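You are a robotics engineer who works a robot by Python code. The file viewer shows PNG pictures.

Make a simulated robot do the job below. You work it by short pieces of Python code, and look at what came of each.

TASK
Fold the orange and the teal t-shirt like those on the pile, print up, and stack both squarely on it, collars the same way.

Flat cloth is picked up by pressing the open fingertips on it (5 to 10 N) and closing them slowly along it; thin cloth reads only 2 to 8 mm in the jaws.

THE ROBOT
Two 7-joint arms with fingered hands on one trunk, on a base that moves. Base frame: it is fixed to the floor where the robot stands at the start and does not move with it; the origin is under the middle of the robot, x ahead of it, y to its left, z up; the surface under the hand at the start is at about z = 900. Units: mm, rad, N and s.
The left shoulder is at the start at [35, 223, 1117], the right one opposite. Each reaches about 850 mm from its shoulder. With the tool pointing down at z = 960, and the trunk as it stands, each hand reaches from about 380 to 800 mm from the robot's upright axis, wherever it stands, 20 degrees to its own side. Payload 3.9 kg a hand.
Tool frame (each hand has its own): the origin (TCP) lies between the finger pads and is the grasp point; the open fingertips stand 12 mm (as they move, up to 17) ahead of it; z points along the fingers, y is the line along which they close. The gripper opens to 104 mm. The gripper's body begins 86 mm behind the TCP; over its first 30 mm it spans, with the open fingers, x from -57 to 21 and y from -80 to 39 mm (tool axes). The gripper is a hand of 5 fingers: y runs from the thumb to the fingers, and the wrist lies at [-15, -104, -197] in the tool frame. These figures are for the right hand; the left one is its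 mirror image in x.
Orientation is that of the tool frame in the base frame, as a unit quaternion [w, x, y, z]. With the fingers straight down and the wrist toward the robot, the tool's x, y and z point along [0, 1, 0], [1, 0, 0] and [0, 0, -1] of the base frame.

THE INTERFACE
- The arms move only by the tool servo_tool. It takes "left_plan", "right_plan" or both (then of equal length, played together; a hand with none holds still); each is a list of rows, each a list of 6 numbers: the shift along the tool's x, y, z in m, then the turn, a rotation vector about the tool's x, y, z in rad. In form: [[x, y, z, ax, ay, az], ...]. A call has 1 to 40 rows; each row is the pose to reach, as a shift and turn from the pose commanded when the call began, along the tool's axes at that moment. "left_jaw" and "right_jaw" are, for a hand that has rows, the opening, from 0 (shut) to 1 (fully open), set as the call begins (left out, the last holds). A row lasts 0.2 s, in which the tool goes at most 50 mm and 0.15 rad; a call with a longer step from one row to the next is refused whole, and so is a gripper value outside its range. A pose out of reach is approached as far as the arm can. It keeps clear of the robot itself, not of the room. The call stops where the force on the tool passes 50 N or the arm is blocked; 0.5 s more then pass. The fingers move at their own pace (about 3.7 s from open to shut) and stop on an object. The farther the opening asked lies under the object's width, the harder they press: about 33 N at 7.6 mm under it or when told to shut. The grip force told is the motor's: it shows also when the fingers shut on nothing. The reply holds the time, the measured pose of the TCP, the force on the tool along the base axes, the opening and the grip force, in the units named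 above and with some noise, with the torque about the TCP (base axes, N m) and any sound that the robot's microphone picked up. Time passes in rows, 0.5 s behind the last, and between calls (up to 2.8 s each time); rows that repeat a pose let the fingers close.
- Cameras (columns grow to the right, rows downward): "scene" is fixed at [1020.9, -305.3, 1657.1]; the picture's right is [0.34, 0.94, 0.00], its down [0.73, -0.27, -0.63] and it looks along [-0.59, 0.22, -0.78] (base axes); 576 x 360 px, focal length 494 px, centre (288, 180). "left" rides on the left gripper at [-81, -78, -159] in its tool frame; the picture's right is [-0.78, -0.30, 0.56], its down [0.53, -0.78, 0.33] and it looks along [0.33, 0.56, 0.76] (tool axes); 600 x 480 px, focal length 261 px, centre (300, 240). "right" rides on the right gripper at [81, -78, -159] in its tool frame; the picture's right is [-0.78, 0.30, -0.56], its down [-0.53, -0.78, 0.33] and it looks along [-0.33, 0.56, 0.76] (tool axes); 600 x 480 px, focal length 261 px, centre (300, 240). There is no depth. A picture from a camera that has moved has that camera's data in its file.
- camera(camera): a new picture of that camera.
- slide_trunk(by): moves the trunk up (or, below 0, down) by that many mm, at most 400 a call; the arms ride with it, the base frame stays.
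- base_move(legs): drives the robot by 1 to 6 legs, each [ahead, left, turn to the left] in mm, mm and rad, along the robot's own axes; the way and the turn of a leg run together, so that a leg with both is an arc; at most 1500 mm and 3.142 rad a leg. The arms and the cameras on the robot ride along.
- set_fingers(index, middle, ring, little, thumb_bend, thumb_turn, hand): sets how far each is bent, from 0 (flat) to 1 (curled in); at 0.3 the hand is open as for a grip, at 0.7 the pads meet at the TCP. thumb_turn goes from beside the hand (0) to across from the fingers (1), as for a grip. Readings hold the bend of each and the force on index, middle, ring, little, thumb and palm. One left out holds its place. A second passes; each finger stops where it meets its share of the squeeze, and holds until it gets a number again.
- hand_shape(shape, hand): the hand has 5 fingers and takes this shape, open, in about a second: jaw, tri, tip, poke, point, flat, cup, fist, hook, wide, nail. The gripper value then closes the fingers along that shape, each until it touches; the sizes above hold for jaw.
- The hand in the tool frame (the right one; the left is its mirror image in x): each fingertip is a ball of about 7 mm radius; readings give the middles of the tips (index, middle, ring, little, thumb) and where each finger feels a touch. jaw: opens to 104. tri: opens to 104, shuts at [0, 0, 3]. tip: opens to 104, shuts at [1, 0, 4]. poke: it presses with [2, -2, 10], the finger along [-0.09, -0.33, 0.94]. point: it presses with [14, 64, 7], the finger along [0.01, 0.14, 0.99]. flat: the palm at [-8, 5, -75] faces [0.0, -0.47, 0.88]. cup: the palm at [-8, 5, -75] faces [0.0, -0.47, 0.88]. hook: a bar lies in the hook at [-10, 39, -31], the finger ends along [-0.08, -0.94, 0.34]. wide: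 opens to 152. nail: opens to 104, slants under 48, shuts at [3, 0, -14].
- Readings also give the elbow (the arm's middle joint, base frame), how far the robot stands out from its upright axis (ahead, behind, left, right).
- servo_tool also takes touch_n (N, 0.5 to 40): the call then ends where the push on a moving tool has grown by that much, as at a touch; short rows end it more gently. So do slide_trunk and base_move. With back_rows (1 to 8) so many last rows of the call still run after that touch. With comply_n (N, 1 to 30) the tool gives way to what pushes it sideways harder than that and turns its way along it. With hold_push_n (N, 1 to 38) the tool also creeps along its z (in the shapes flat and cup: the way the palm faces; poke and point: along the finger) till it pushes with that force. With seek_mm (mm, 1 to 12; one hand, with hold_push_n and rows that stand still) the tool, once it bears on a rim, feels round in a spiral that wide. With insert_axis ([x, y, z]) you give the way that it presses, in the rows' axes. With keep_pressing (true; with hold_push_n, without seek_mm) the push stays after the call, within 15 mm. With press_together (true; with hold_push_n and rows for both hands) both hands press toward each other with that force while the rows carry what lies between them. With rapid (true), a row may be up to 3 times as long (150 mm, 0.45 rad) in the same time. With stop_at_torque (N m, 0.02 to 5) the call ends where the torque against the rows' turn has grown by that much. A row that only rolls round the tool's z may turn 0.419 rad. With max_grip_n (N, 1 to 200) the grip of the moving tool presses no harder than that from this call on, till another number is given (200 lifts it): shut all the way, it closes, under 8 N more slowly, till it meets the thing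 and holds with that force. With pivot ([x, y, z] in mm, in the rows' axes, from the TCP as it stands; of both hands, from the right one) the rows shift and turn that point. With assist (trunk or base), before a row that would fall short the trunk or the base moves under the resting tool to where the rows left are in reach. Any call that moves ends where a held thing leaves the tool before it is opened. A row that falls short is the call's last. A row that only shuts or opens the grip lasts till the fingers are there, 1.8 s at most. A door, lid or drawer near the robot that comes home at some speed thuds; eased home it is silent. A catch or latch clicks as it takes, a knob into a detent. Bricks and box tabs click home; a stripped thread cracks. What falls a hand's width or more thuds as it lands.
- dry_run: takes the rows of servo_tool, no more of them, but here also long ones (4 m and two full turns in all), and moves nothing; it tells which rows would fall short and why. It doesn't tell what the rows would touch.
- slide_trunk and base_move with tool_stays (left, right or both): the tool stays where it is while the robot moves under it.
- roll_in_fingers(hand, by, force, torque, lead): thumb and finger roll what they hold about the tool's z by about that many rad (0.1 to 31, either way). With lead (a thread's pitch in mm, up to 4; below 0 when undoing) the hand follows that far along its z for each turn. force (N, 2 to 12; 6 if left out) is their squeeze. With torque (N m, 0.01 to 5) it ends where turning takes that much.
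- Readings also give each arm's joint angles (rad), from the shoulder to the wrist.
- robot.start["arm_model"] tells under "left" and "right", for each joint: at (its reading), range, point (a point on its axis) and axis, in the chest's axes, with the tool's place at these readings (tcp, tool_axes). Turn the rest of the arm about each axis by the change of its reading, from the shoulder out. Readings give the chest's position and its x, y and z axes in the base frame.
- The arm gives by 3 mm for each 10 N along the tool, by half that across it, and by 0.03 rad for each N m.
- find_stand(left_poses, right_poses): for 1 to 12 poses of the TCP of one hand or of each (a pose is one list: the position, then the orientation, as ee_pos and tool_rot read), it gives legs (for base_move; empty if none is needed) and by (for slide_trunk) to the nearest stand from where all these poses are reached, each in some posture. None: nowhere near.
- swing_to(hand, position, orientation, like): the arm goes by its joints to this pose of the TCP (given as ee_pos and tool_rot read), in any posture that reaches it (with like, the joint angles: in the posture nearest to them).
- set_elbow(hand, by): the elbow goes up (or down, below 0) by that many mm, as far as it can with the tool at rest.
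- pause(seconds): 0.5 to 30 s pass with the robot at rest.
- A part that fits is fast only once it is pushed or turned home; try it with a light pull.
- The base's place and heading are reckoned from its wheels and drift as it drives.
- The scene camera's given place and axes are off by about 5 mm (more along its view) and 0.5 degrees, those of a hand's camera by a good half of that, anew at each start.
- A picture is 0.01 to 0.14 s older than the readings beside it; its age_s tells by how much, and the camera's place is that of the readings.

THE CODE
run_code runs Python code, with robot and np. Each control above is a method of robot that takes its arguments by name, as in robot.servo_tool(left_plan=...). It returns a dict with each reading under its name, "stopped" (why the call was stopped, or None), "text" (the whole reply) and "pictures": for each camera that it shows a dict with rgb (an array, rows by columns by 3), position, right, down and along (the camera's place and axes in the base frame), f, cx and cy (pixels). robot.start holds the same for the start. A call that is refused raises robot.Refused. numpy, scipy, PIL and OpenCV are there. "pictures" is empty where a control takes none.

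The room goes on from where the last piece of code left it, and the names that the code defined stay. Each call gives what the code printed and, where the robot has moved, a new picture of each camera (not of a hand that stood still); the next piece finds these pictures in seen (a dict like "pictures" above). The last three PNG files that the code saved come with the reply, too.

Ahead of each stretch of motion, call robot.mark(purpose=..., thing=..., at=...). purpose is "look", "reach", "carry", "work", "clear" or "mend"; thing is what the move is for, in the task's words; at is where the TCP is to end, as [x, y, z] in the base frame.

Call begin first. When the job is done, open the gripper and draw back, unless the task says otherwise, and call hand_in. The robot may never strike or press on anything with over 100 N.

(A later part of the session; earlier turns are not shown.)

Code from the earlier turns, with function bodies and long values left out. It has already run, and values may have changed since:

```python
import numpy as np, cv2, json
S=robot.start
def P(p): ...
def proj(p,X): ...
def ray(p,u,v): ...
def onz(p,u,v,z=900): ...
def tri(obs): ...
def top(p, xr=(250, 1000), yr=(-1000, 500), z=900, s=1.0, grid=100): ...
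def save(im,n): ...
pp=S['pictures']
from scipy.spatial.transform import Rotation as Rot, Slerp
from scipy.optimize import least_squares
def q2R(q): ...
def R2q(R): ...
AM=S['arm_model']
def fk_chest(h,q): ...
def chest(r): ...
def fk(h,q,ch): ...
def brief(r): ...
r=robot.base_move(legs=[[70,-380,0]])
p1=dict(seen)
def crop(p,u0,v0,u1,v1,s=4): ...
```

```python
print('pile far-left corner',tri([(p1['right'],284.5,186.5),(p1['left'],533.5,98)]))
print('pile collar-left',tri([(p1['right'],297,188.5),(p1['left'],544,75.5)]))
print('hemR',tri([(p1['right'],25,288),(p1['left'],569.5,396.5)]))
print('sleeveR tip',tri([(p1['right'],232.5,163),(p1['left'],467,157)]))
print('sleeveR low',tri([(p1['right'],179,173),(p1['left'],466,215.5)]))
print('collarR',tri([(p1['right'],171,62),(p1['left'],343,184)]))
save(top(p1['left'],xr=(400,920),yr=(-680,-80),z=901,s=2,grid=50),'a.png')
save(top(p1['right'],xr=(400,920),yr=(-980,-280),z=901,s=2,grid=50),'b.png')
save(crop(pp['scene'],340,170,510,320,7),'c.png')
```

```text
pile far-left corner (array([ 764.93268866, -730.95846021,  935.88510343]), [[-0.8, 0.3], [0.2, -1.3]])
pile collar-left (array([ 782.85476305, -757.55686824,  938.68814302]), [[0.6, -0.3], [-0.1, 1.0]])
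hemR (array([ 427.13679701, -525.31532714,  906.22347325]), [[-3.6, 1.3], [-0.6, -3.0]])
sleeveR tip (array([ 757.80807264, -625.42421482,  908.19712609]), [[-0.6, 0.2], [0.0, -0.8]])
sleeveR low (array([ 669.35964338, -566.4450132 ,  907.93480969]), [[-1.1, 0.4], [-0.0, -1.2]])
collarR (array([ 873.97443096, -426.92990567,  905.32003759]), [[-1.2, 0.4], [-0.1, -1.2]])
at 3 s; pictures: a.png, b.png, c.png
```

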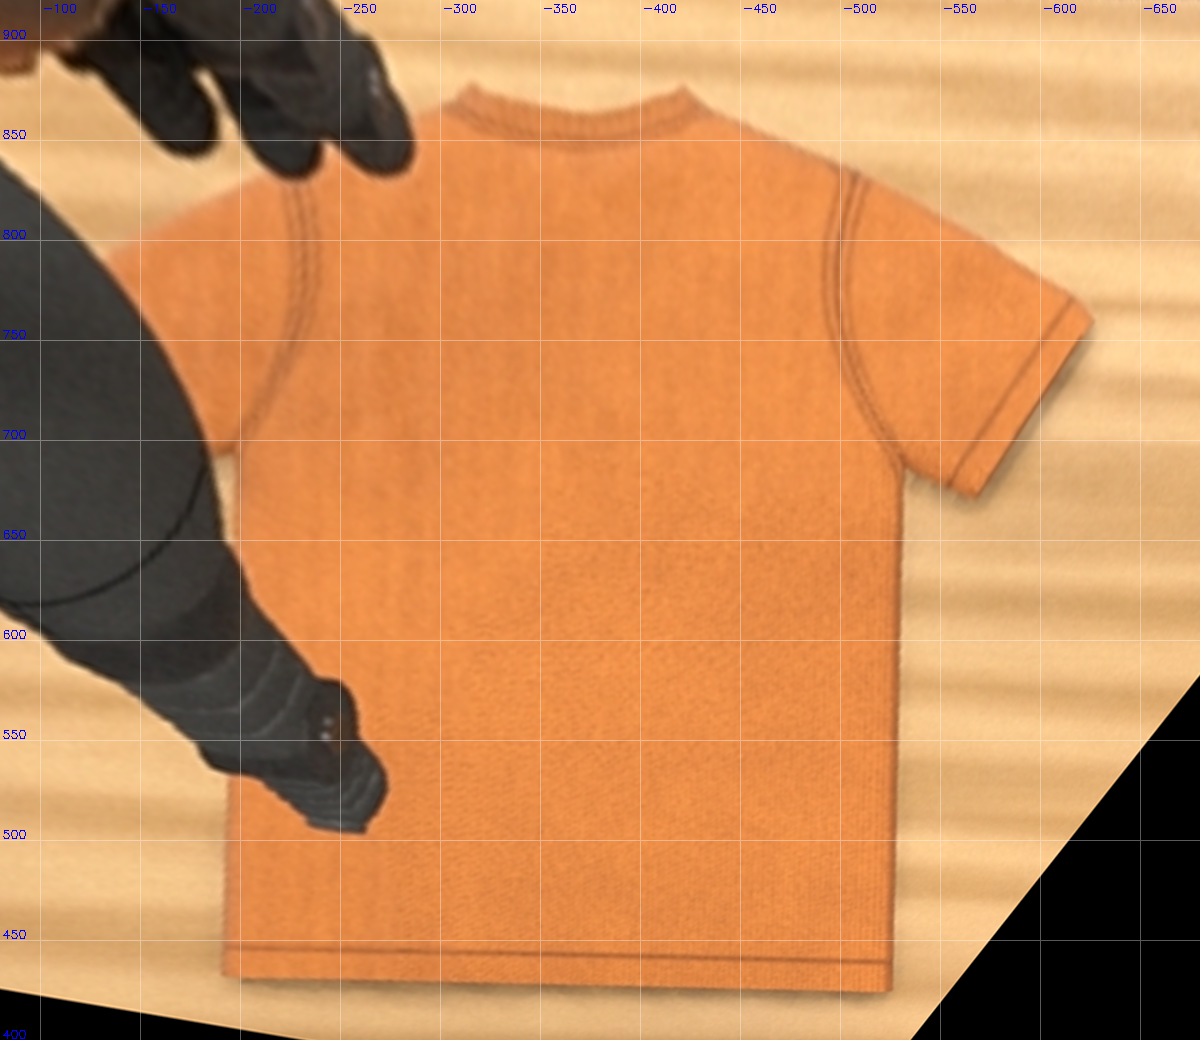

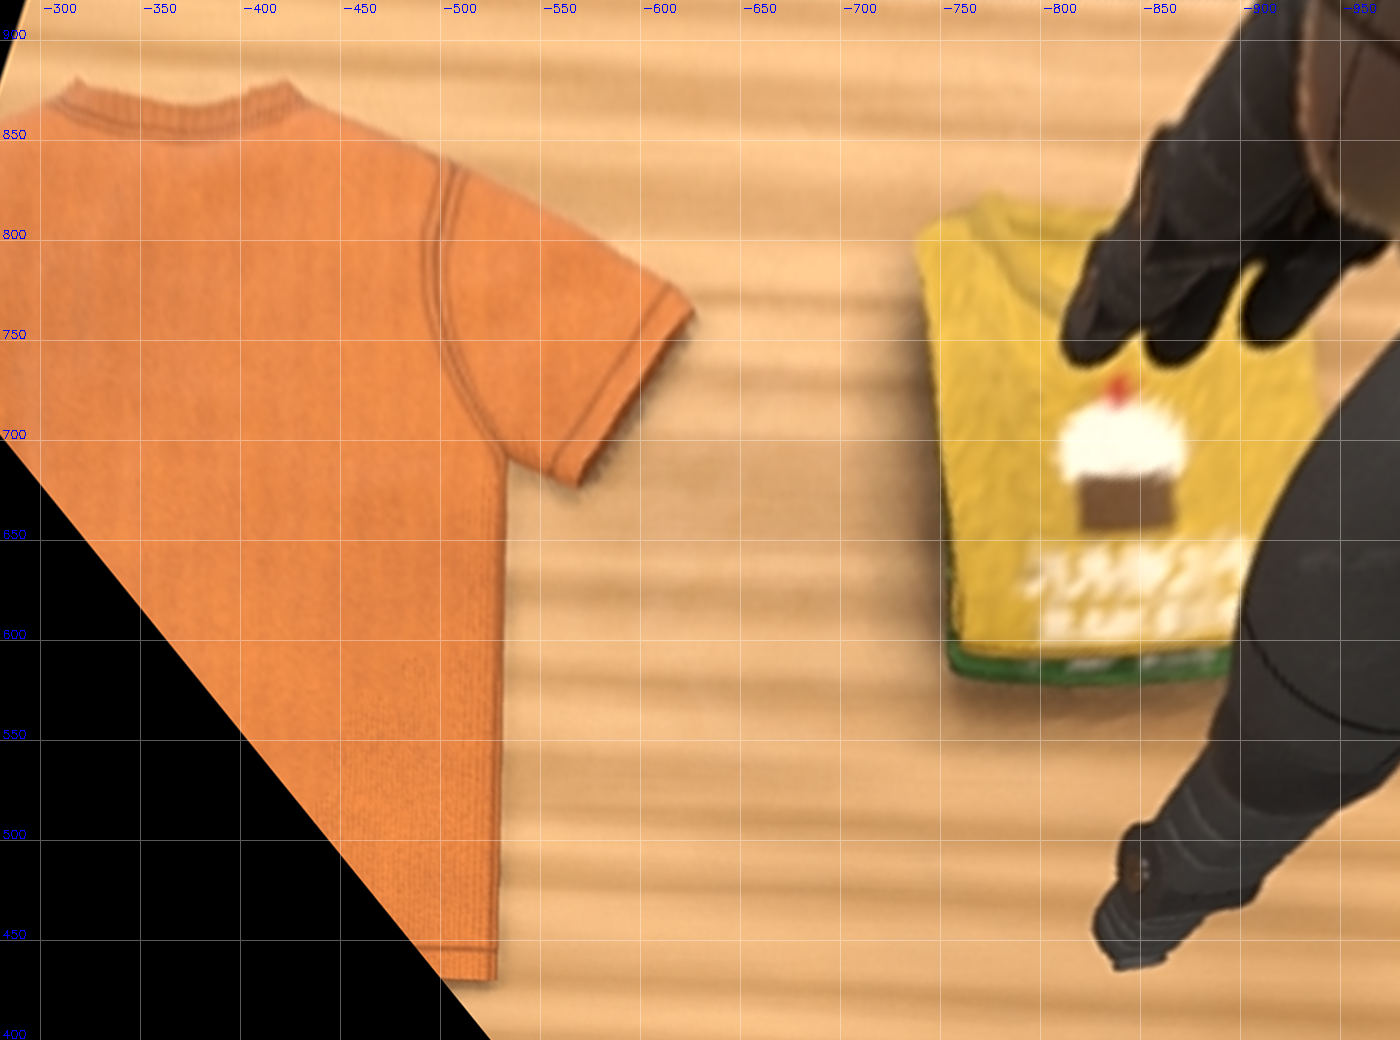

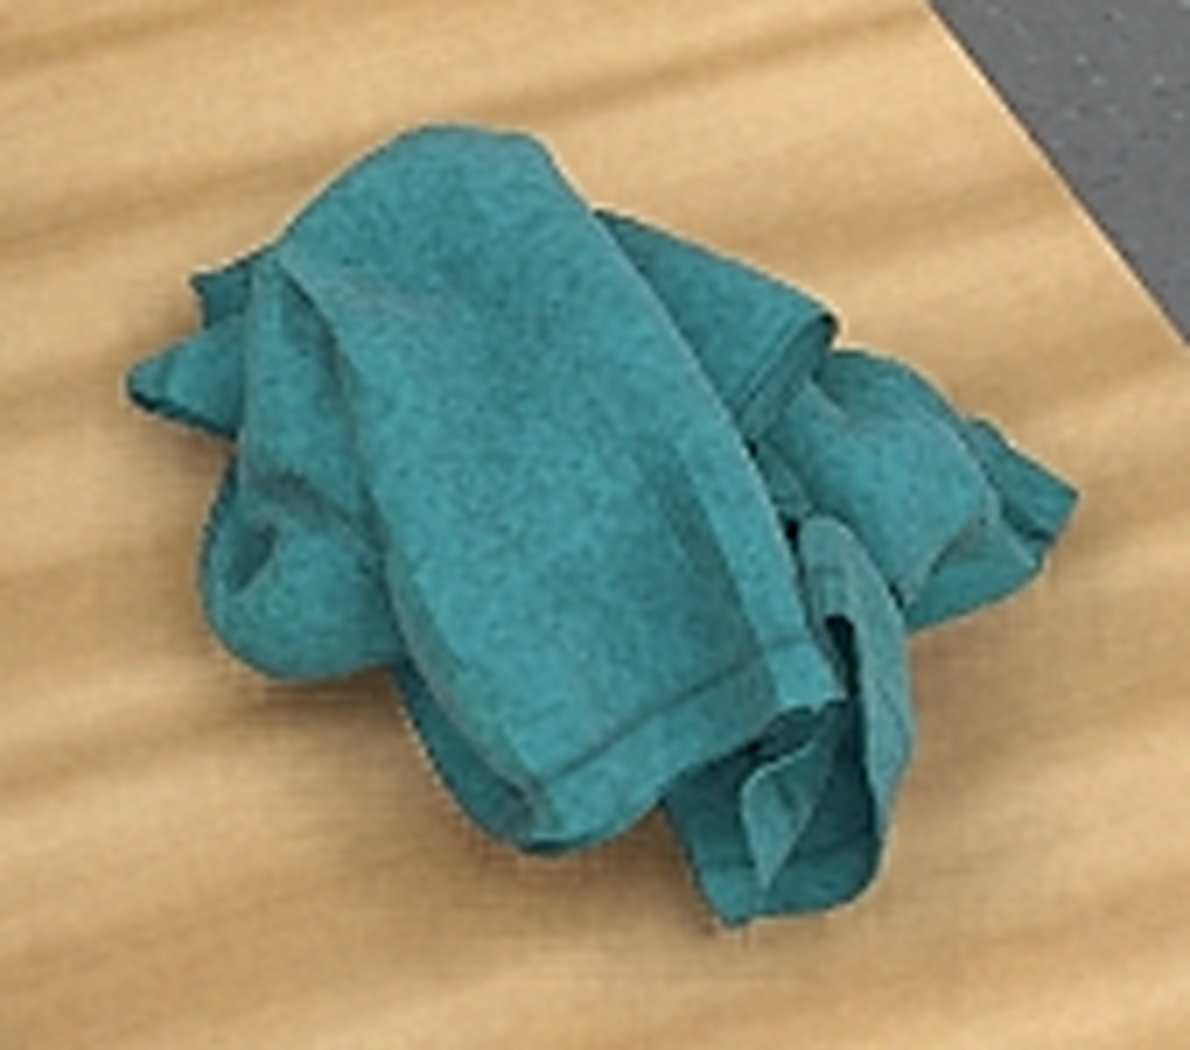

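```python
RD=np.array([[0,1,0],[1,0,0],[0,0,-1.]]).T
def ori(yaw=0,pitch=0,roll=0,lean=None):
    # yaw (deg): direction thumb->fingers from +x; pitch>0: fingertips swing toward tool +y; lean: base-frame rotvec (deg) applied after
    R=Rot.from_euler('z',yaw,degrees=True).as_matrix()@RD@Rot.from_euler('x',-pitch,degrees=True).as_matrix()@Rot.from_euler('y',roll,degrees=True).as_matrix()
    if lean is not None: R=Rot.from_rotvec(np.radians(lean)).as_matrix()@R
    return R
ST={'r':r}
def cur(h):
    r=ST['r']; return np.array(r[h+'_ee_pos'],float),q2R(r[h+'_tool_rot'])
def rows_from(h,poses,start=None):
    p0,R0=start or cur(h)
    return [list((R0.T@(np.asarray(p,float)-p0))/1000)+list(Rot.from_matrix(R0.T@R).as_rotvec()) for p,R in poses]
from scipy.interpolate import PchipInterpolator
def dense(h,wps,N=400,start=None):
    pts=[start or cur(h)]+[(np.array(p,float),R) for p,R in wps]
    k=np.arange(len(pts)); u=np.linspace(0,k[-1],N)
    pos=PchipInterpolator(k,np.array([p for p,_ in pts]))(u) if len(pts)>2 else np.outer(1-u,pts[0][0])+np.outer(u,pts[1][0])
    rot=Slerp(k,Rot.from_matrix([R for _,R in pts]))(u)
    return pos,rot
def plan(L=None,R=None,v=40,w=0.13,ease=True,starts={}):
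    D={h:dense(h,x,start=starts.get(h)) for h,x in(('left',L),('right',R)) if x}
    c=None
    for pos,rot in D.values():
        d=np.maximum(np.linalg.norm(np.diff(pos,axis=0),axis=1)/v,(rot[:-1].inv()*rot[1:]).magnitude()/w)
        c=d if c is None else np.maximum(c,d)
    s=np.r_[0,np.cumsum(c+1e-9)]; T=s[-1]
    if ease and T>2:
        n=int(np.ceil(T))+1; st=np.ones(n); st[0]=st[-1]=0.5
    else:
        n=max(1,int(np.ceil(T))); st=np.ones(n)
    tt=np.cumsum(st)/st.sum()*T
    idx=np.interp(tt,s,np.arange(len(s)))
    out={}
    for h,(pos,rot) in D.items():
        k=np.arange(len(pos)); sl=Slerp(k,rot)
        out[h]=[(np.array([np.interp(i,k,pos[:,j]) for j in range(3)]),sl(min(i,k[-1])).as_matrix()) for i in idx]
    return out
def kw(pl): return {h+'_plan':rows_from(h,ps) for h,ps in pl.items()}
def tail(r):
    return [l for l in r['text'].split('\n') if not any(l.startswith(k+':') for k in r if k not in('stopped',)) ]
def run(pl,hold=0,quiet=False,**k):
    pl={h:ps+[ps[-1]]*hold for h,ps in pl.items()}
    n=len(next(iter(pl.values())))
    for i in range(0,n,40):
        r=robot.servo_tool(**kw({h:ps[i:i+40] for h,ps in pl.items()}),**k); ST['r']=r
        if r['stopped']: break
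    if not quiet: show(r,pl.keys())
    return r
def show(r,hs=('left','right')):
    print('t',r['time_s'],'stopped',r['stopped'],'chest z',r['chest position'][2],[ (k,r[k]) for k in r if k not in S and k!='pictures'])
    for h in hs: print(' ',h,r[h+'_ee_pos'],'F',r[h+'_wrist_force'],'w',r[h+'_width'],'g',r[h+'_gripper_force'],'ff',r[h+'_finger forces'],'q',np.round(r[h+'_joint angles'],2).tolist(),'el',r[h+'_elbow'])
def dry(pl):
    r=robot.dry_run(**kw({h:ps[:40] for h,ps in pl.items()})); print(r['text'][:900]); return r
def ik(h,p,R,ch=None,q0=None):
    ch=ch or chest(ST['r']); q0=np.array(q0 if q0 is not None else ST['r'][h+'_joint angles']); rg=np.array(AM[h]['range'])
    mid=rg.mean(1); hw=(rg[:,1]-rg[:,0])/2
    def f(q):
        a,B,_=fk(h,q,ch)
        return np.r_[(a-p),300*Rot.from_matrix(B@R.T).as_rotvec(),1.0*((q-mid)/hw)**3,0.3*(q-q0)]
    s=least_squares(f,np.clip(q0,rg[:,0]+1e-3,rg[:,1]-1e-3),bounds=(rg[:,0],rg[:,1]))
    return s.x,np.linalg.norm(s.fun[:6]),np.min(np.minimum(s.x-rg[:,0],rg[:,1]-s.x)),fk(h,s.x,ch)[2]
def ikp(h,p,R,dz=0,db=(0,0)):
    c=chest(ST['r']); ch=(c[0]+[db[0],db[1],dz],c[1])
    q,e,m,pts=ik(h,np.array(p,float),R,ch); print(h,p,'err %.1f margin %.2f'%(e,m),q.round(2),'el',pts[3].round(),'wr',pts[5].round())
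for dz in(0,100):
    print('dz',dz)
    ikp('right',[750,-600,912],ori(70),dz); ikp('right',[750,-300,925],ori(70),dz); ikp('right',[750,-300,925],ori(90,-20),dz)
    ikp('left',[450,-510,912],ori(-90),dz); ikp('left',[450,-390,925],ori(-90),dz); ikp('left',[450,-390,925],ori(-90,20),dz)
save(top(p1['right'],xr=(520,850),yr=(-980,-680),z=936,s=3,grid=50),'a.png')
```

```text
dz 0
right [750, -600, 912] err 161.2 margin 0.00 [ 2.15  0.56 -2.57  1.6  -1.64  0.11 -3.  ] el [ 366. -764. 1236.] wr [ 572. -629. 1059.]
right [750, -300, 925] err 113.2 margin 0.00 [ 1.82  0.15 -1.9   1.21 -1.57  0.61 -3.  ] el [ 431. -629. 1164.] wr [ 604. -388. 1101.]
right [750, -300, 925] err 194.4 margin 0.00 [ 2.02  0.01 -2.2   1.35 -1.57  0.59 -3.  ] el [ 418. -585. 1221.] wr [ 559. -350. 1091.]
left [450, -510, 912] err 0.0 margin 0.60 [ 1.5   0.2  -1.42  1.73  1.48 -1.07 -0.07] el [ 427. -108. 1069.] wr [ 465. -406. 1109.]
left [450, -390, 925] err 0.0 margin 0.55 [ 1.47  0.55 -1.33  1.97  1.6  -1.13 -0.21] el [ 389.    3. 1067.] wr [ 465. -286. 1122.]
left [450, -390, 925] err 0.0 margin 0.49 [ 1.13  0.68 -1.07  2.02  1.65 -0.95 -0.45] el [339.  39. 992.] wr [ 465. -224. 1075.]
dz 100
right [750, -600, 912] err 144.8 margin 0.00 [ 1.94  0.53 -2.57  1.46 -1.74  0.   -3.  ] el [ 390. -754. 1281.] wr [ 581. -639. 1075.]
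right [750, -300, 925] err 107.9 margin 0.00 [ 1.73  0.08 -2.11  1.14 -1.57  0.39 -3.  ] el [ 435. -609. 1231.] wr [ 607. -391. 1108.]
right [750, -300, 925] err 180.1 margin 0.00 [ 1.92 -0.09 -2.43  1.27 -1.57  0.37 -3.  ] el [ 425. -555. 1287.] wr [ 568. -360. 1104.]
left [450, -510, 912] err 0.0 margin 0.60 [ 1.3   0.2  -1.49  1.68  1.31 -0.97 -0.15] el [ 410. -108. 1104.] wr [ 465. -406. 1109.]
left [450, -390, 925] err 0.0 margin 0.59 [ 1.27  0.56 -1.42  1.92  1.42 -1.01 -0.29] el [ 373.    3. 1111.] wr [ 465. -286. 1122.]
left [450, -390, 925] err 0.0 margin 0.59 [ 0.95  0.67 -1.15  1.93  1.59 -0.83 -0.66] el [ 313.   36. 1049.] wr [ 465. -224. 1075.]
at 3 s; pictures: a.png
```

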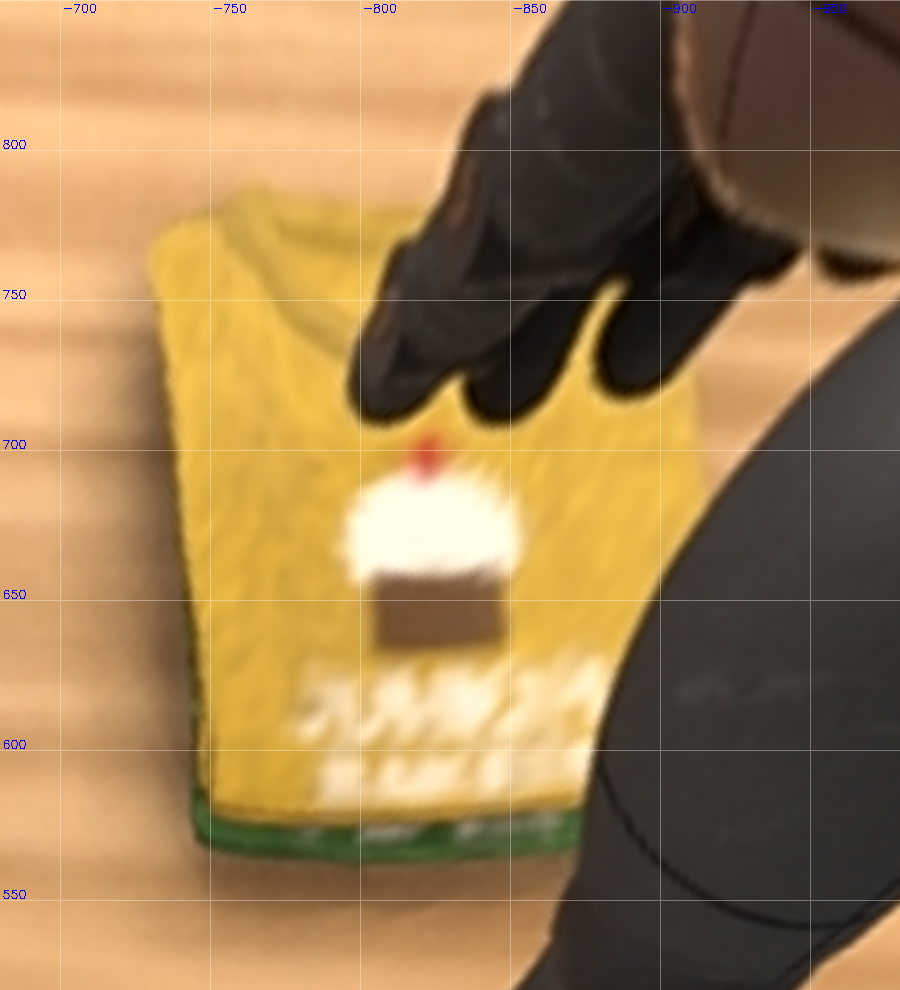

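```python
QN={'right':[1.5,0.5,-1.3,1.6,1.5,-1.1,0.3],'left':[1.5,0.5,-1.3,1.6,1.5,-1.1,0.3]}
QF={'right':[1.5,0.5,-1.3,1.6,-1.5,1.1,-1.5]}
c=chest(ST['r'])
for dz in (0,80):
  ch=(c[0]+[0,0,dz],c[1])
  for h,q0,nm in(('right',QN['right'],'nat'),('right',QF['right'],'flip')):
    for p in ([750,-600,912],[750,-300,925],[450,-210,912],[450,-450,912],[850,-440,915],[600,-400,1350]):
        s=''
        for yaw in range(-120,181,30):
            qq=np.array(q0); qq[6]=(1.5 if nm=='nat' else -1.6)-np.radians(yaw)
            q,e,m,pts=ik(h,np.array(p,float),ori(yaw),ch,qq)
            s+=' %5.2f'%m if e<2 else '   -- '
        print(dz,nm,p,s)
```

```text
0 nat [750, -600, 912]    --    --   0.44  0.66  0.89  0.94  0.60   --    --    --    -- 
0 nat [750, -300, 925]    --    --    --    --   0.23  0.33   --    --    --    --    -- 
0 nat [450, -210, 912]    --    --    --   0.02  0.19  0.37  0.49  0.50  0.41  0.24  0.02
0 nat [450, -450, 912]    --   0.00  0.19  0.27  0.14  0.14  0.26  0.46  0.64  0.43  0.26
0 nat [850, -440, 915]    --    --    --    --    --    --    --    --    --    --    -- 
0 nat [600, -400, 1350]    --    --    --   0.07  0.25  0.33  0.10   --    --    --    -- 
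0 flip [750, -600, 912]    --    --   0.51  0.76  0.61   --    --    --    --    --    -- 
0 flip [750, -300, 925]    --    --    --    --   0.23  0.15   --    --    --    --    -- 
0 flip [450, -210, 912]    --    --    --   0.01  0.18  0.36  0.49   --   0.07   --    -- 
0 flip [450, -450, 912]   0.25  0.30  0.38  0.27  0.14  0.14  0.26   --    --    --    -- 
0 flip [850, -440, 915]    --    --    --    --    --    --    --    --    --    --    -- 
0 flip [600, -400, 1350]    --    --    --   0.09  0.28  0.05   --    --    --    --    -- 
80 nat [750, -600, 912]    --    --   0.52  0.75  0.99  0.98  0.51   --    --    --    -- 
80 nat [750, -300, 925]    --    --    --    --   0.21  0.31   --    --    --    --    -- 
80 nat [450, -210, 912]    --    --    --   0.02  0.20  0.38  0.50  0.51  0.40  0.23  0.00
80 nat [450, -450, 912]    --   0.00  0.11  0.30  0.19  0.19  0.31  0.50  0.71  0.50  0.33
80 nat [850, -440, 915]    --    --    --    --    --    --    --    --    --    --    -- 
80 nat [600, -400, 1350]    --    --   0.00  0.18  0.36  0.46  0.42  0.16   --    --    -- 
80 flip [750, -600, 912]    --    --   0.60  0.72  0.68   --    --    --    --    --    -- 
80 flip [750, -300, 925]    --    --    --    --   0.21  0.14   --    --    --    --    -- 
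80 flip [450, -210, 912]    --    --    --   0.00  0.16  0.35  0.48   --   0.05   --    -- 
80 flip [450, -450, 912]   0.30  0.34  0.39  0.31  0.19  0.19  0.31   --    --    --    -- 
80 flip [850, -440, 915]    --    --    --    --    --    --    --    --    --    --    -- 
80 flip [600, -400, 1350]    --    --   0.00  0.21  0.39  0.28   --    --    --    --    --
at 3 s; pictures: none, as the robot has not moved
```

```python
def ikn(h,p,R,dz=0,db=(0,0),pr=True):
    c=chest(ST['r']); ch=(c[0]+[db[0],db[1],dz],c[1])
    yaw=np.arctan2(R[1,1],R[0,1]); q0=np.array(QN[h]); q0[6]=1.5+(yaw if h=='left' else -yaw)
    q,e,m,pts=ik(h,np.array(p,float),R,ch,q0)
    if pr: print(h,np.round(p).tolist(),'err %.1f margin %.2f'%(e,m),q.round(2),'el',pts[3].round(),'wr',pts[5].round())
    return q,e,m,pts
for db,dz in(((100,15),0),((100,15),70)):
    print(db,dz)
    ikn('right',[750,-600,912],ori(80,roll=-10),dz,db); ikn('right',[755,-300,925],ori(90,-15,roll=-15),dz,db)
    ikn('left',[450,-510,912],ori(-90),dz,db); ikn('left',[450,-390,925],ori(-90,20),dz,db)
    ikn('right',[450,-210,912],ori(90),dz,db); ikn('right',[450,-420,912],ori(90),dz,db); ikn('right',[450,-420,912],ori(45),dz,db);ikn('right',[450,-420,912],ori(0),dz,db)
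    ikn('right',[850,-430,912],ori(0),dz,db)
print(ori(90,roll=-15).round(2))
# chest front lower edge from two base positions (scene camera)
d=np.array([67.7+3.2,-379.7+2,0])
pa=pp['scene']; pb=dict(p1['scene']); pb['position']=np.array(pb['position'])-d
print(tri([(pa,321,32),(pb,177,84)]))
save(np.hstack([crop(pa,180,0,360,200,4),crop(p1['scene'],40,0,220,200,4)]),'a.png')
```

```text
(100, 15) 0
right [750, -600, 912] err 0.0 margin 0.75 [ 1.36  0.82 -1.1   1.35  1.75 -1.26 -1.03] el [ 436. -813. 1056.] wr [ 713. -700. 1109.]
right [755, -300, 925] err 0.0 margin 0.48 [ 1.62  0.08 -1.41  1.07  1.5  -1.24 -0.71] el [ 535. -590. 1107.] wr [ 718. -351. 1140.]
left [450, -510, 912] err 0.0 margin 0.50 [ 1.51  0.14 -1.47  2.01  1.28 -1.08  0.32] el [ 529. -112. 1072.] wr [ 465. -406. 1109.]
left [450, -390, 925] err 0.0 margin 0.15 [ 1.16  0.74 -1.21  2.37  1.37 -0.84 -0.06] el [ 432.   68. 1000.] wr [ 465. -224. 1075.]
right [450, -210, 912] err 0.0 margin 0.51 [ 1.52  0.13 -1.47  2.    1.28 -1.08  0.33] el [ 532. -608. 1072.] wr [ 465. -315. 1109.]
right [450, -420, 912] err 0.0 margin 0.11 [ 1.39  0.87 -1.31  2.41  1.53 -1.09 -0.06] el [ 428. -822. 1061.] wr [ 465. -525. 1109.]
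right [450, -420, 912] err 30.6 margin 0.00 [ 2.63  0.21 -2.57  2.51  0.47 -0.39  2.14] el [ 402. -643. 1375.] wr [ 421. -491. 1114.]
right [450, -420, 912] err 24.3 margin 0.00 [ 2.12  0.24 -1.93  2.51  1.19 -1.5   2.32] el [ 500. -643. 1254.] wr [ 365. -412. 1112.]
right [850, -430, 912] err 0.0 margin 0.68 [ 1.6   0.28 -1.49  1.11  0.99 -1.19  0.93] el [ 528. -656. 1100.] wr [ 745. -445. 1109.]
(100, 15) 70
right [750, -600, 912] err 0.0 margin 0.84 [ 1.21  0.8  -1.07  1.31  1.7  -1.17 -1.11] el [ 430. -807. 1091.] wr [ 713. -700. 1109.]
right [755, -300, 925] err 0.0 margin 0.48 [ 1.49  0.08 -1.42  1.06  1.4  -1.16 -0.73] el [ 531. -589. 1134.] wr [ 718. -351. 1140.]
left [450, -510, 912] err 0.0 margin 0.53 [ 1.3   0.15 -1.51  1.98  1.09 -1.08  0.24] el [ 511. -108. 1073.] wr [ 465. -406. 1109.]
left [450, -390, 925] err 0.0 margin 0.22 [ 0.97  0.74 -1.26  2.3   1.25 -0.77 -0.21] el [ 404.   69. 1030.] wr [ 465. -224. 1075.]
right [450, -210, 912] err 0.0 margin 0.54 [ 1.3   0.14 -1.51  1.97  1.09 -1.08  0.25] el [ 514. -611. 1073.] wr [ 465. -315. 1109.]
right [450, -420, 912] err 0.0 margin 0.15 [ 1.17  0.87 -1.36  2.37  1.32 -1.03 -0.14] el [ 411. -822. 1084.] wr [ 465. -525. 1109.]
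right [450, -420, 912] err 19.6 margin 0.00 [ 2.23  0.3  -2.54  2.51  0.3  -0.74  2.05] el [ 484. -669. 1343.] wr [ 408. -497. 1106.]
right [450, -420, 912] err 13.3 margin 0.00 [ 1.81  0.23 -2.06  2.51  0.83 -1.65  2.38] el [ 529. -641. 1225.] wr [ 355. -423. 1107.]
right [850, -430, 912] err 0.0 margin 0.67 [ 1.47  0.27 -1.48  1.08  0.88 -1.1   0.95] el [ 524. -651. 1128.] wr [ 745. -445. 1109.]
[[-0.97  0.    0.26]
 [ 0.    1.   -0.  ]
 [-0.26  0.   -0.97]]
(array([ 54.0307628 , 136.83098498, 935.23758941]), [[0.0, 0.1], [-0.0, -0.2]])
at 3 s; pictures: a.png
```

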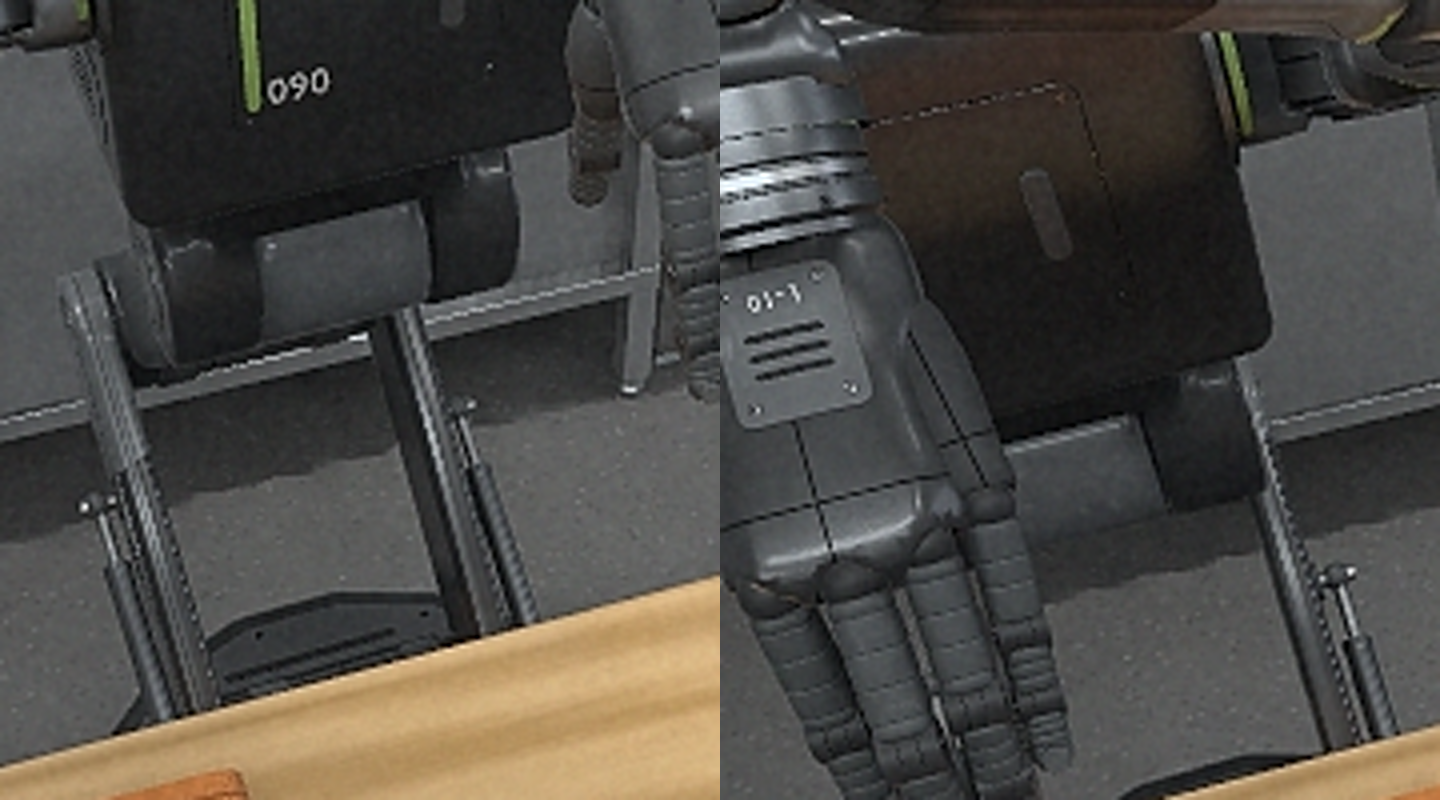

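```python
robot.mark(purpose='reach',thing='orange t-shirt, right sleeve and hem corner',at=[745,-585,975])
r=robot.base_move(legs=[[85,15,0]]); ST['r']=r; print(r['stopped'],r['robot x, y, heading'])
r=robot.slide_trunk(by=70); ST['r']=r; print(r['stopped'],r['chest position'],r['chest axes'])
pR=np.array([745,-588,985.]); RR=ori(85,roll=-8)
q,e,m,pts=ikn('right',pR,RR)
r=robot.swing_to(hand='right',position=list(pR),orientation=R2q(RR),like=list(q)); ST['r']=r; show(r)
pl=plan(L=[([448,-503,975],ori(-90))])
print(len(pl['left'])); d=dry(pl)
```

```text
None [155.6, -365.0, 0.009]
None [135.7, -364.8, 1190.9] [[0.9995, 0.0059, -0.0296], [-0.0058, 1.0, 0.002], [0.0297, -0.0018, 0.9996]]
right [745.0, -588.0, 985.0] err 0.0 margin 0.65 [ 1.36  0.68 -1.11  1.1   1.8  -1.36 -1.19] el [ 437. -777. 1135.] wr [ 723. -691. 1182.]
t 13.4 stopped None chest z 1191.6 []
  left [649.0, -384.1, 1263.5] F [0.0, -0.2, 0.2] w 103.7 g 0.1 ff [0.0, 0.0, 0.0, 0.0, 0.1, 0.0] q [1.85, 0.07, -0.99, 1.38, 1.03, -1.98, 1.07] el [488.0, -130.0, 1283.0]
  right [745.9, -588.4, 984.3] F [-0.3, 0.1, -0.5] w 97.1 g 0.1 ff [0.0, 0.0, 0.0, 0.0, 0.0, 0.0] q [1.32, 0.67, -1.04, 1.11, 1.75, -1.38, -1.18] el [436.0, -774.0, 1128.0]
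14
every row is in reach
left fingertips at the last pose, as now bent (base frame): [[440.0, -560.0, 973.0], [457.0, -561.0, 972.0], [474.0, -562.0, 976.0], [489.0, -559.0, 995.0], [447.0, -443.0, 974.0]]
at 14 s; pictures: scene, right, left
```

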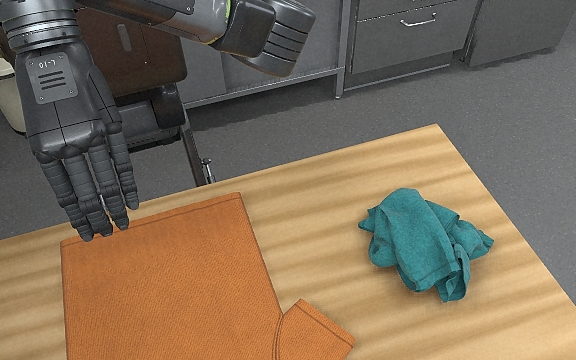

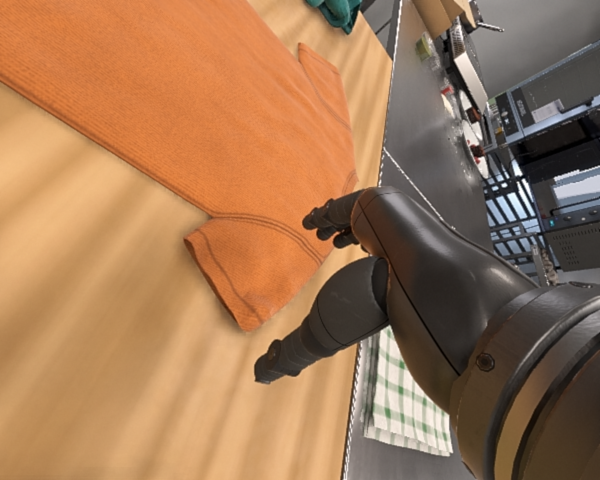

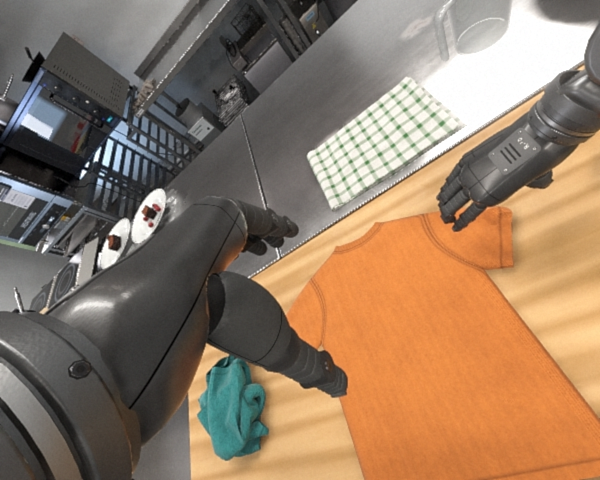

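```python
p2=dict(seen)
print('sleeve tip',onz(p2['right'],249,331,903).round(1),tri([(p2['right'],249,331),(p2['left'],511,208),(p1['left'],467,157)]))
robot.mark(purpose='reach',thing='orange t-shirt, right sleeve and hem corner',at=[446,-500,945])
pl=plan(L=[([446,-500,945],ori(-90))],R=[([745,-591,945],ori(85,roll=-8))])
r=run(pl,left_jaw=0.25,right_jaw=0.25)
print(r['left_fingertips'],r['right_fingertips'])
```

```text
sleeve tip [ 765.4 -613.7  903. ] (array([ 749.32330898, -618.12565367,  924.69924882]), [[-3.8, -1.3], [0.7, -1.0], [-1.8, -0.6]])
t 18.2 stopped None chest z 1191.9 [("left joints allow a turn about the tool's z of", [2.443, -2.443]), ("right joints allow a turn about the tool's z of", [4.189, -0.873])]
  left [444.8, -498.6, 945.7] F [0.0, -0.2, 0.2] w 25.3 g 0.0 ff [0.0, 0.0, 0.0, 0.0, 0.0, 0.0] q [1.3, 0.19, -1.45, 1.96, 1.23, -1.1, 0.16] el [484.0, -95.0, 1099.0]
  right [743.8, -590.5, 946.0] F [0.0, 0.1, -0.3] w 25.5 g 0.1 ff [0.1, 0.0, 0.1, 0.0, 0.0, 0.0] q [1.25, 0.67, -1.04, 1.11, 1.73, -1.33, -1.22] el [431.0, -775.0, 1110.0]
[[-6.0, 20.4, 4.1], [10.5, 19.9, 2.9], [27.3, 20.6, 0.5], [43.2, 23.2, -12.4], [-0.2, -20.9, 3.0]] [[6.0, 20.6, 4.3], [-10.5, 20.2, 3.8], [-26.9, 21.8, 0.3], [-43.0, 22.6, -11.9], [-0.2, -20.3, 3.0]]
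at 18 s; pictures: scene, right, left
```

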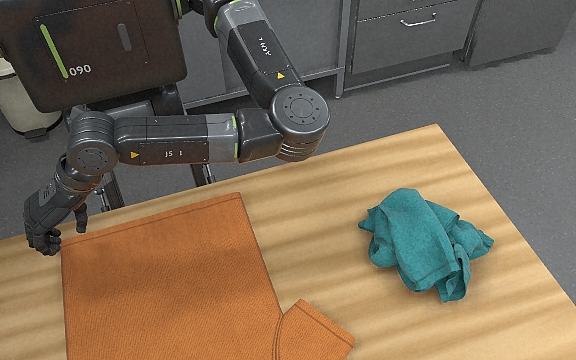

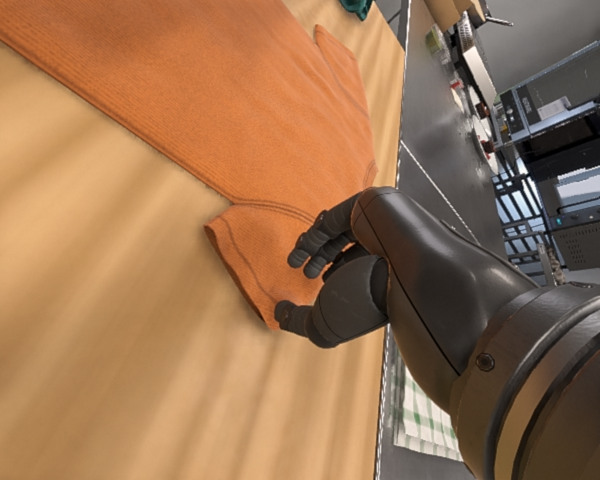

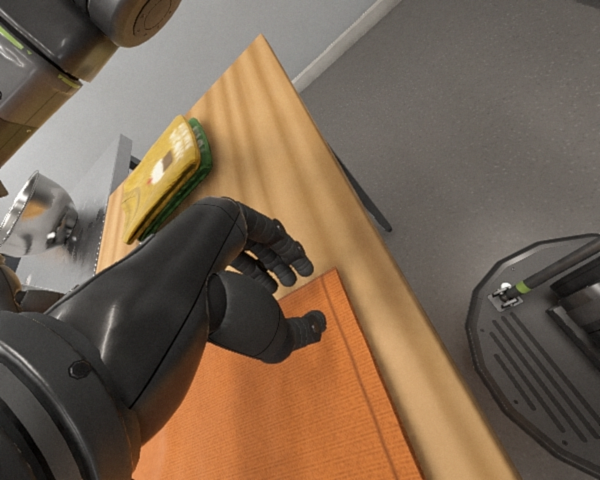

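```python
p3=dict(seen)
print('sleeve tip',tri([(p2['right'],249,331),(p2['left'],511,208)]))
print('sleeve low',tri([(p2['right'],183.5,239),(p2['left'],513,266),(p3['right'],204,226)]))
print('armpit',tri([(p2['right'],213,216),(p2['left'],485,268),(p3['right'],233,204)]))
print('hemR',onz(p3['left'],336,267,903).round(1), tri([(p3['left'],336,267),(p3['scene'],61,241)]))
save(np.hstack([top(p2['right'],xr=(600,900),yr=(-680,-430),z=904,s=2.5,grid=50),top(p2['left'],xr=(600,900),yr=(-680,-430),z=904,s=2.5,grid=50)]),'a.png')
save(np.hstack([crop(p3['right'],180,180,360,360,4),crop(p3['left'],90,90,270,270,4)]),'b.png')
```

```text
sleeve tip (array([ 750.56768871, -617.37120718,  924.98914016]), [[-2.1, -1.7], [-0.3, -1.4]])
sleeve low (array([ 672.74804246, -566.0139964 ,  907.01699298]), [[-1.4, -0.6], [-0.9, -1.1], [-1.0, -0.5]])
armpit (array([ 686.46570147, -532.81839472,  906.84592223]), [[-1.0, 0.9], [-0.1, 0.0], [1.0, -1.0]])
hemR [ 429.9 -521.2  903. ] (array([ 432.22174119, -525.07605268,  895.71762094]), [[-0.1, -0.2], [0.2, -0.0]])
at 18 s; pictures: a.png, b.png
```

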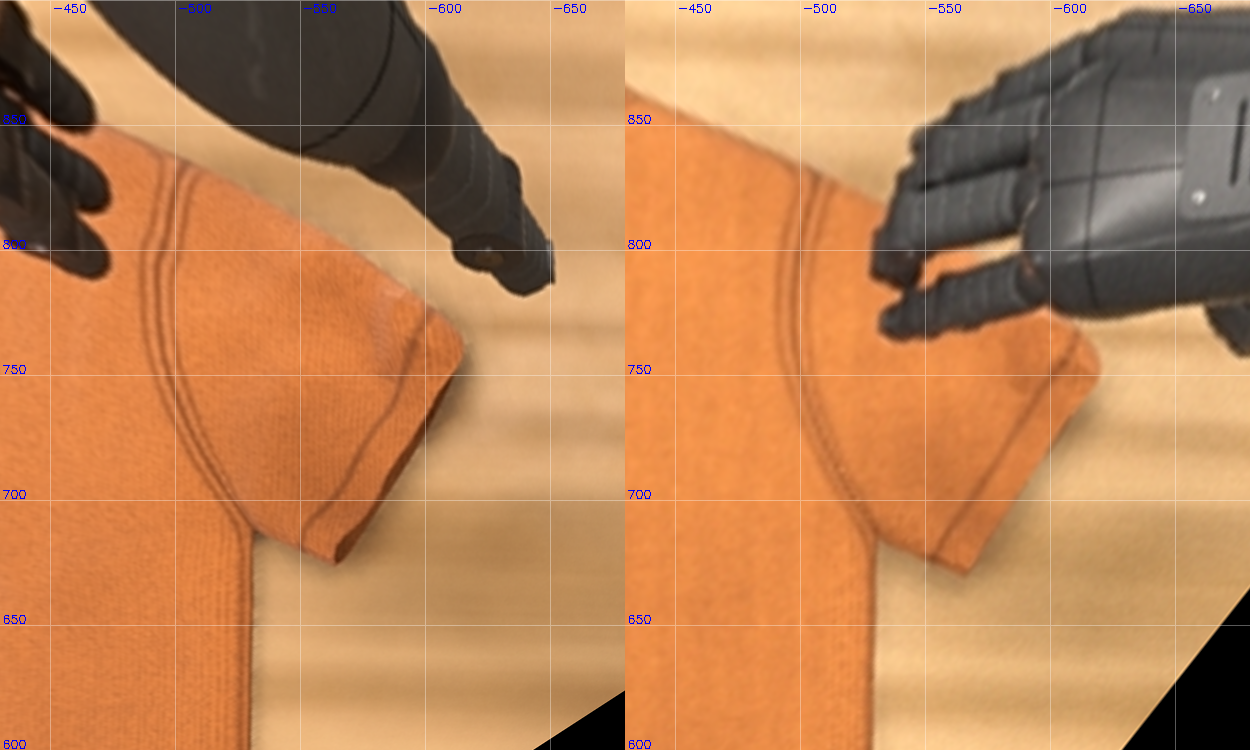

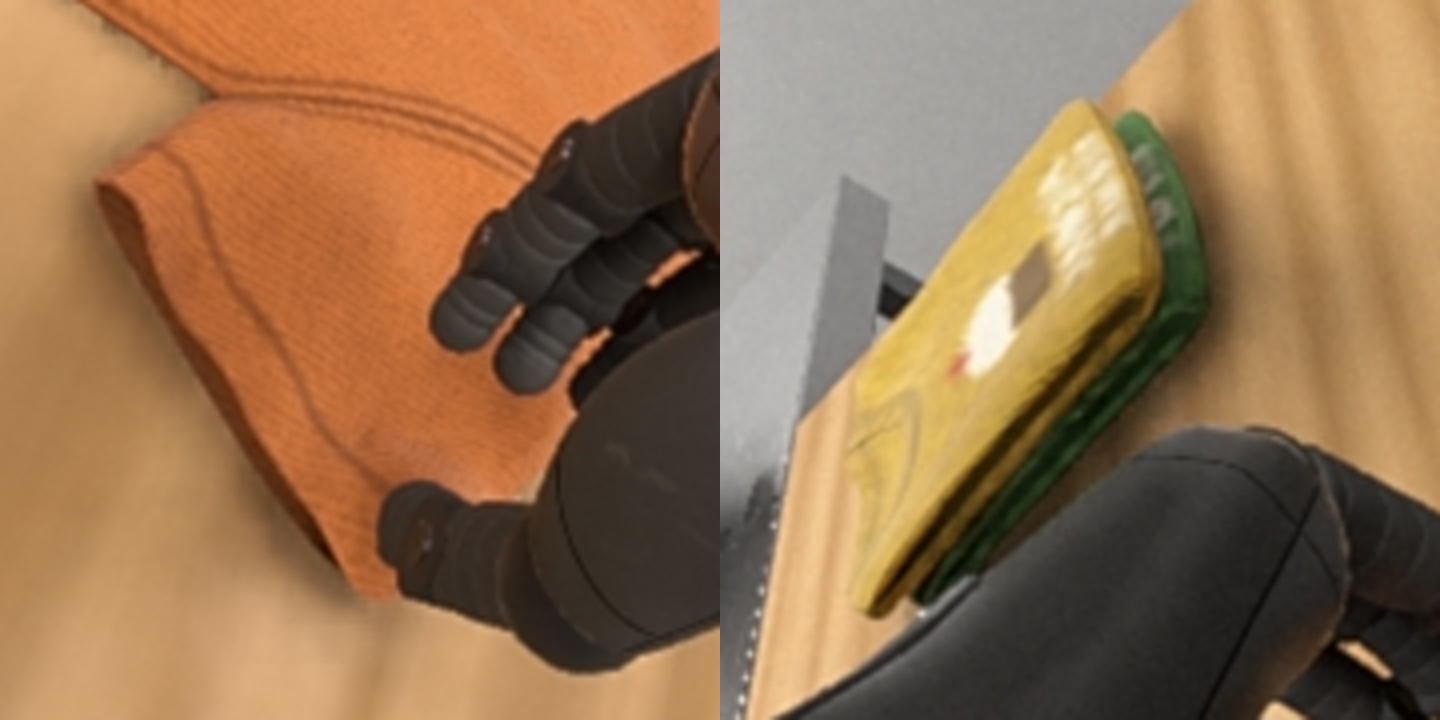

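```python
robot.mark(purpose='reach',thing='orange t-shirt, right sleeve and hem corner',at=[749,-586,912])
pl=plan(L=[([447,-497,921],ori(-90))],R=[([748,-586,921],ori(85,roll=-8))],v=20)
r=run(pl)
Z=[0,0,0,0,0,0]
r=robot.servo_tool(left_plan=[Z]*6,right_plan=[Z]*6,hold_push_n=7); ST['r']=r; show(r)
print(r['left_fingertips'],r['right_fingertips'])
```

```text
t 19.0 stopped None chest z 1191.9 [("left joints allow a turn about the tool's z of", [2.443, -2.443]), ("right joints allow a turn about the tool's z of", [4.014, -0.698])]
  left [447.0, -497.5, 921.7] F [-0.2, 0.0, 0.1] w 25.3 g 0.1 ff [0.1, 0.0, 0.1, 0.0, 0.0, 0.0] q [1.26, 0.2, -1.48, 1.95, 1.17, -1.07, 0.15] el [480.0, -91.0, 1085.0]
  right [748.5, -586.5, 920.3] F [0.0, 0.1, -0.4] w 25.5 g 0.0 ff [0.0, 0.0, 0.1, 0.0, 0.0, 0.1] q [1.22, 0.64, -1.04, 1.06, 1.72, -1.3, -1.26] el [433.0, -766.0, 1099.0]
t 21.0 stopped None chest z 1192.0 [('left_mean force', [-0.18, 0.25, 4.56]), ('right_mean force', [-0.87, -0.42, 3.93]), ("left joints allow a turn about the tool's z of", [2.443, -2.443]), ("right joints allow a turn about the tool's z of", [4.014, -0.698])]
  left [446.5, -497.2, 912.4] F [0.3, 1.0, 9.5] w 26.8 g 0.1 ff [0.0, 0.0, 0.1, 0.0, 0.1, 0.1] q [1.24, 0.21, -1.49, 1.93, 1.16, -1.05, 0.14] el [477.0, -90.0, 1079.0]
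  right [749.2, -586.3, 913.2] F [-1.7, -0.4, 6.7] w 24.3 g 0.1 ff [0.1, 0.0, 0.0, 0.0, 0.1, 0.0] q [1.21, 0.63, -1.04, 1.04, 1.72, -1.29, -1.28] el [433.0, -764.0, 1096.0]
[[-6.0, 20.4, 4.1], [10.5, 19.9, 2.9], [27.3, 20.6, 0.5], [43.2, 23.2, -12.4], [-0.2, -20.9, 3.0]] [[5.7, 18.8, 5.0], [-10.5, 20.2, 3.8], [-26.9, 21.8, 0.3], [-43.0, 22.6, -11.9], [-0.2, -20.3, 3.0]]
at 21 s; pictures: scene, right, left
```

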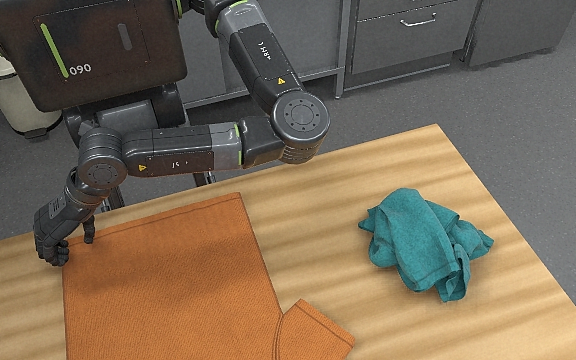

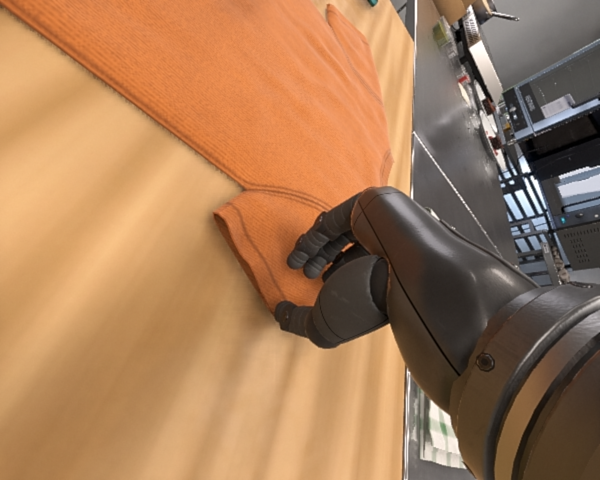

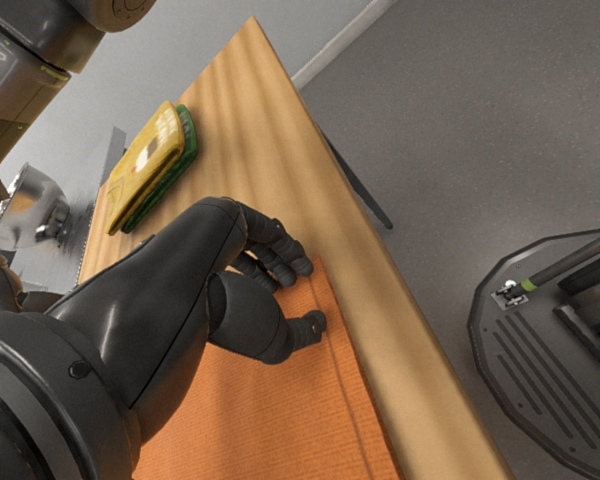

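```python
robot.mark(purpose='work',thing='orange t-shirt, pinch up the right side',at=[749,-577,912])
sh=[0.002,0.004,0.006,0.008,0.009,0.009,0.009,0.009]
r=robot.servo_tool(left_plan=[[0,-s,0,0,0,0] for s in sh],right_plan=[[0,s,0,0,0,0] for s in sh],hold_push_n=7,left_jaw=0,right_jaw=0); ST['r']=r; show(r)
print(r['left_fingertips'],r['right_fingertips'])
```

```text
t 23.3 stopped None chest z 1192.0 [('left_mean force', [-0.04, -0.69, 6.84]), ('right_mean force', [-0.52, 0.19, 6.99]), ("left joints allow a turn about the tool's z of", [2.618, -2.618]), ("right joints allow a turn about the tool's z of", [3.84, -0.698])]
  left [447.3, -489.3, 913.1] F [1.3, -1.1, 6.3] w 0.0 g 33.1 ff [0.0, 0.1, 0.0, 0.0, 0.1, 0.0] q [1.24, 0.23, -1.49, 1.96, 1.16, -1.04, 0.13] el [475.0, -81.0, 1079.0]
  right [751.3, -577.6, 913.2] F [-0.6, 0.4, 6.8] w 0.0 g 32.8 ff [0.0, 0.0, 0.1, 0.0, 0.1, 0.0] q [1.21, 0.62, -1.04, 1.04, 1.71, -1.28, -1.26] el [436.0, -760.0, 1095.0]
[[-6.5, 5.6, 5.5], [7.3, 4.8, 4.3], [27.3, 0.2, 1.3], [42.5, 2.8, -12.1], [-0.6, -9.0, 4.5]] [[7.2, 3.9, 5.4], [-9.9, 4.4, 4.9], [-26.8, 0.4, 0.6], [-42.2, 1.4, -11.8], [-0.8, -7.0, 3.7]]
at 23 s; pictures: scene, right, left
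```

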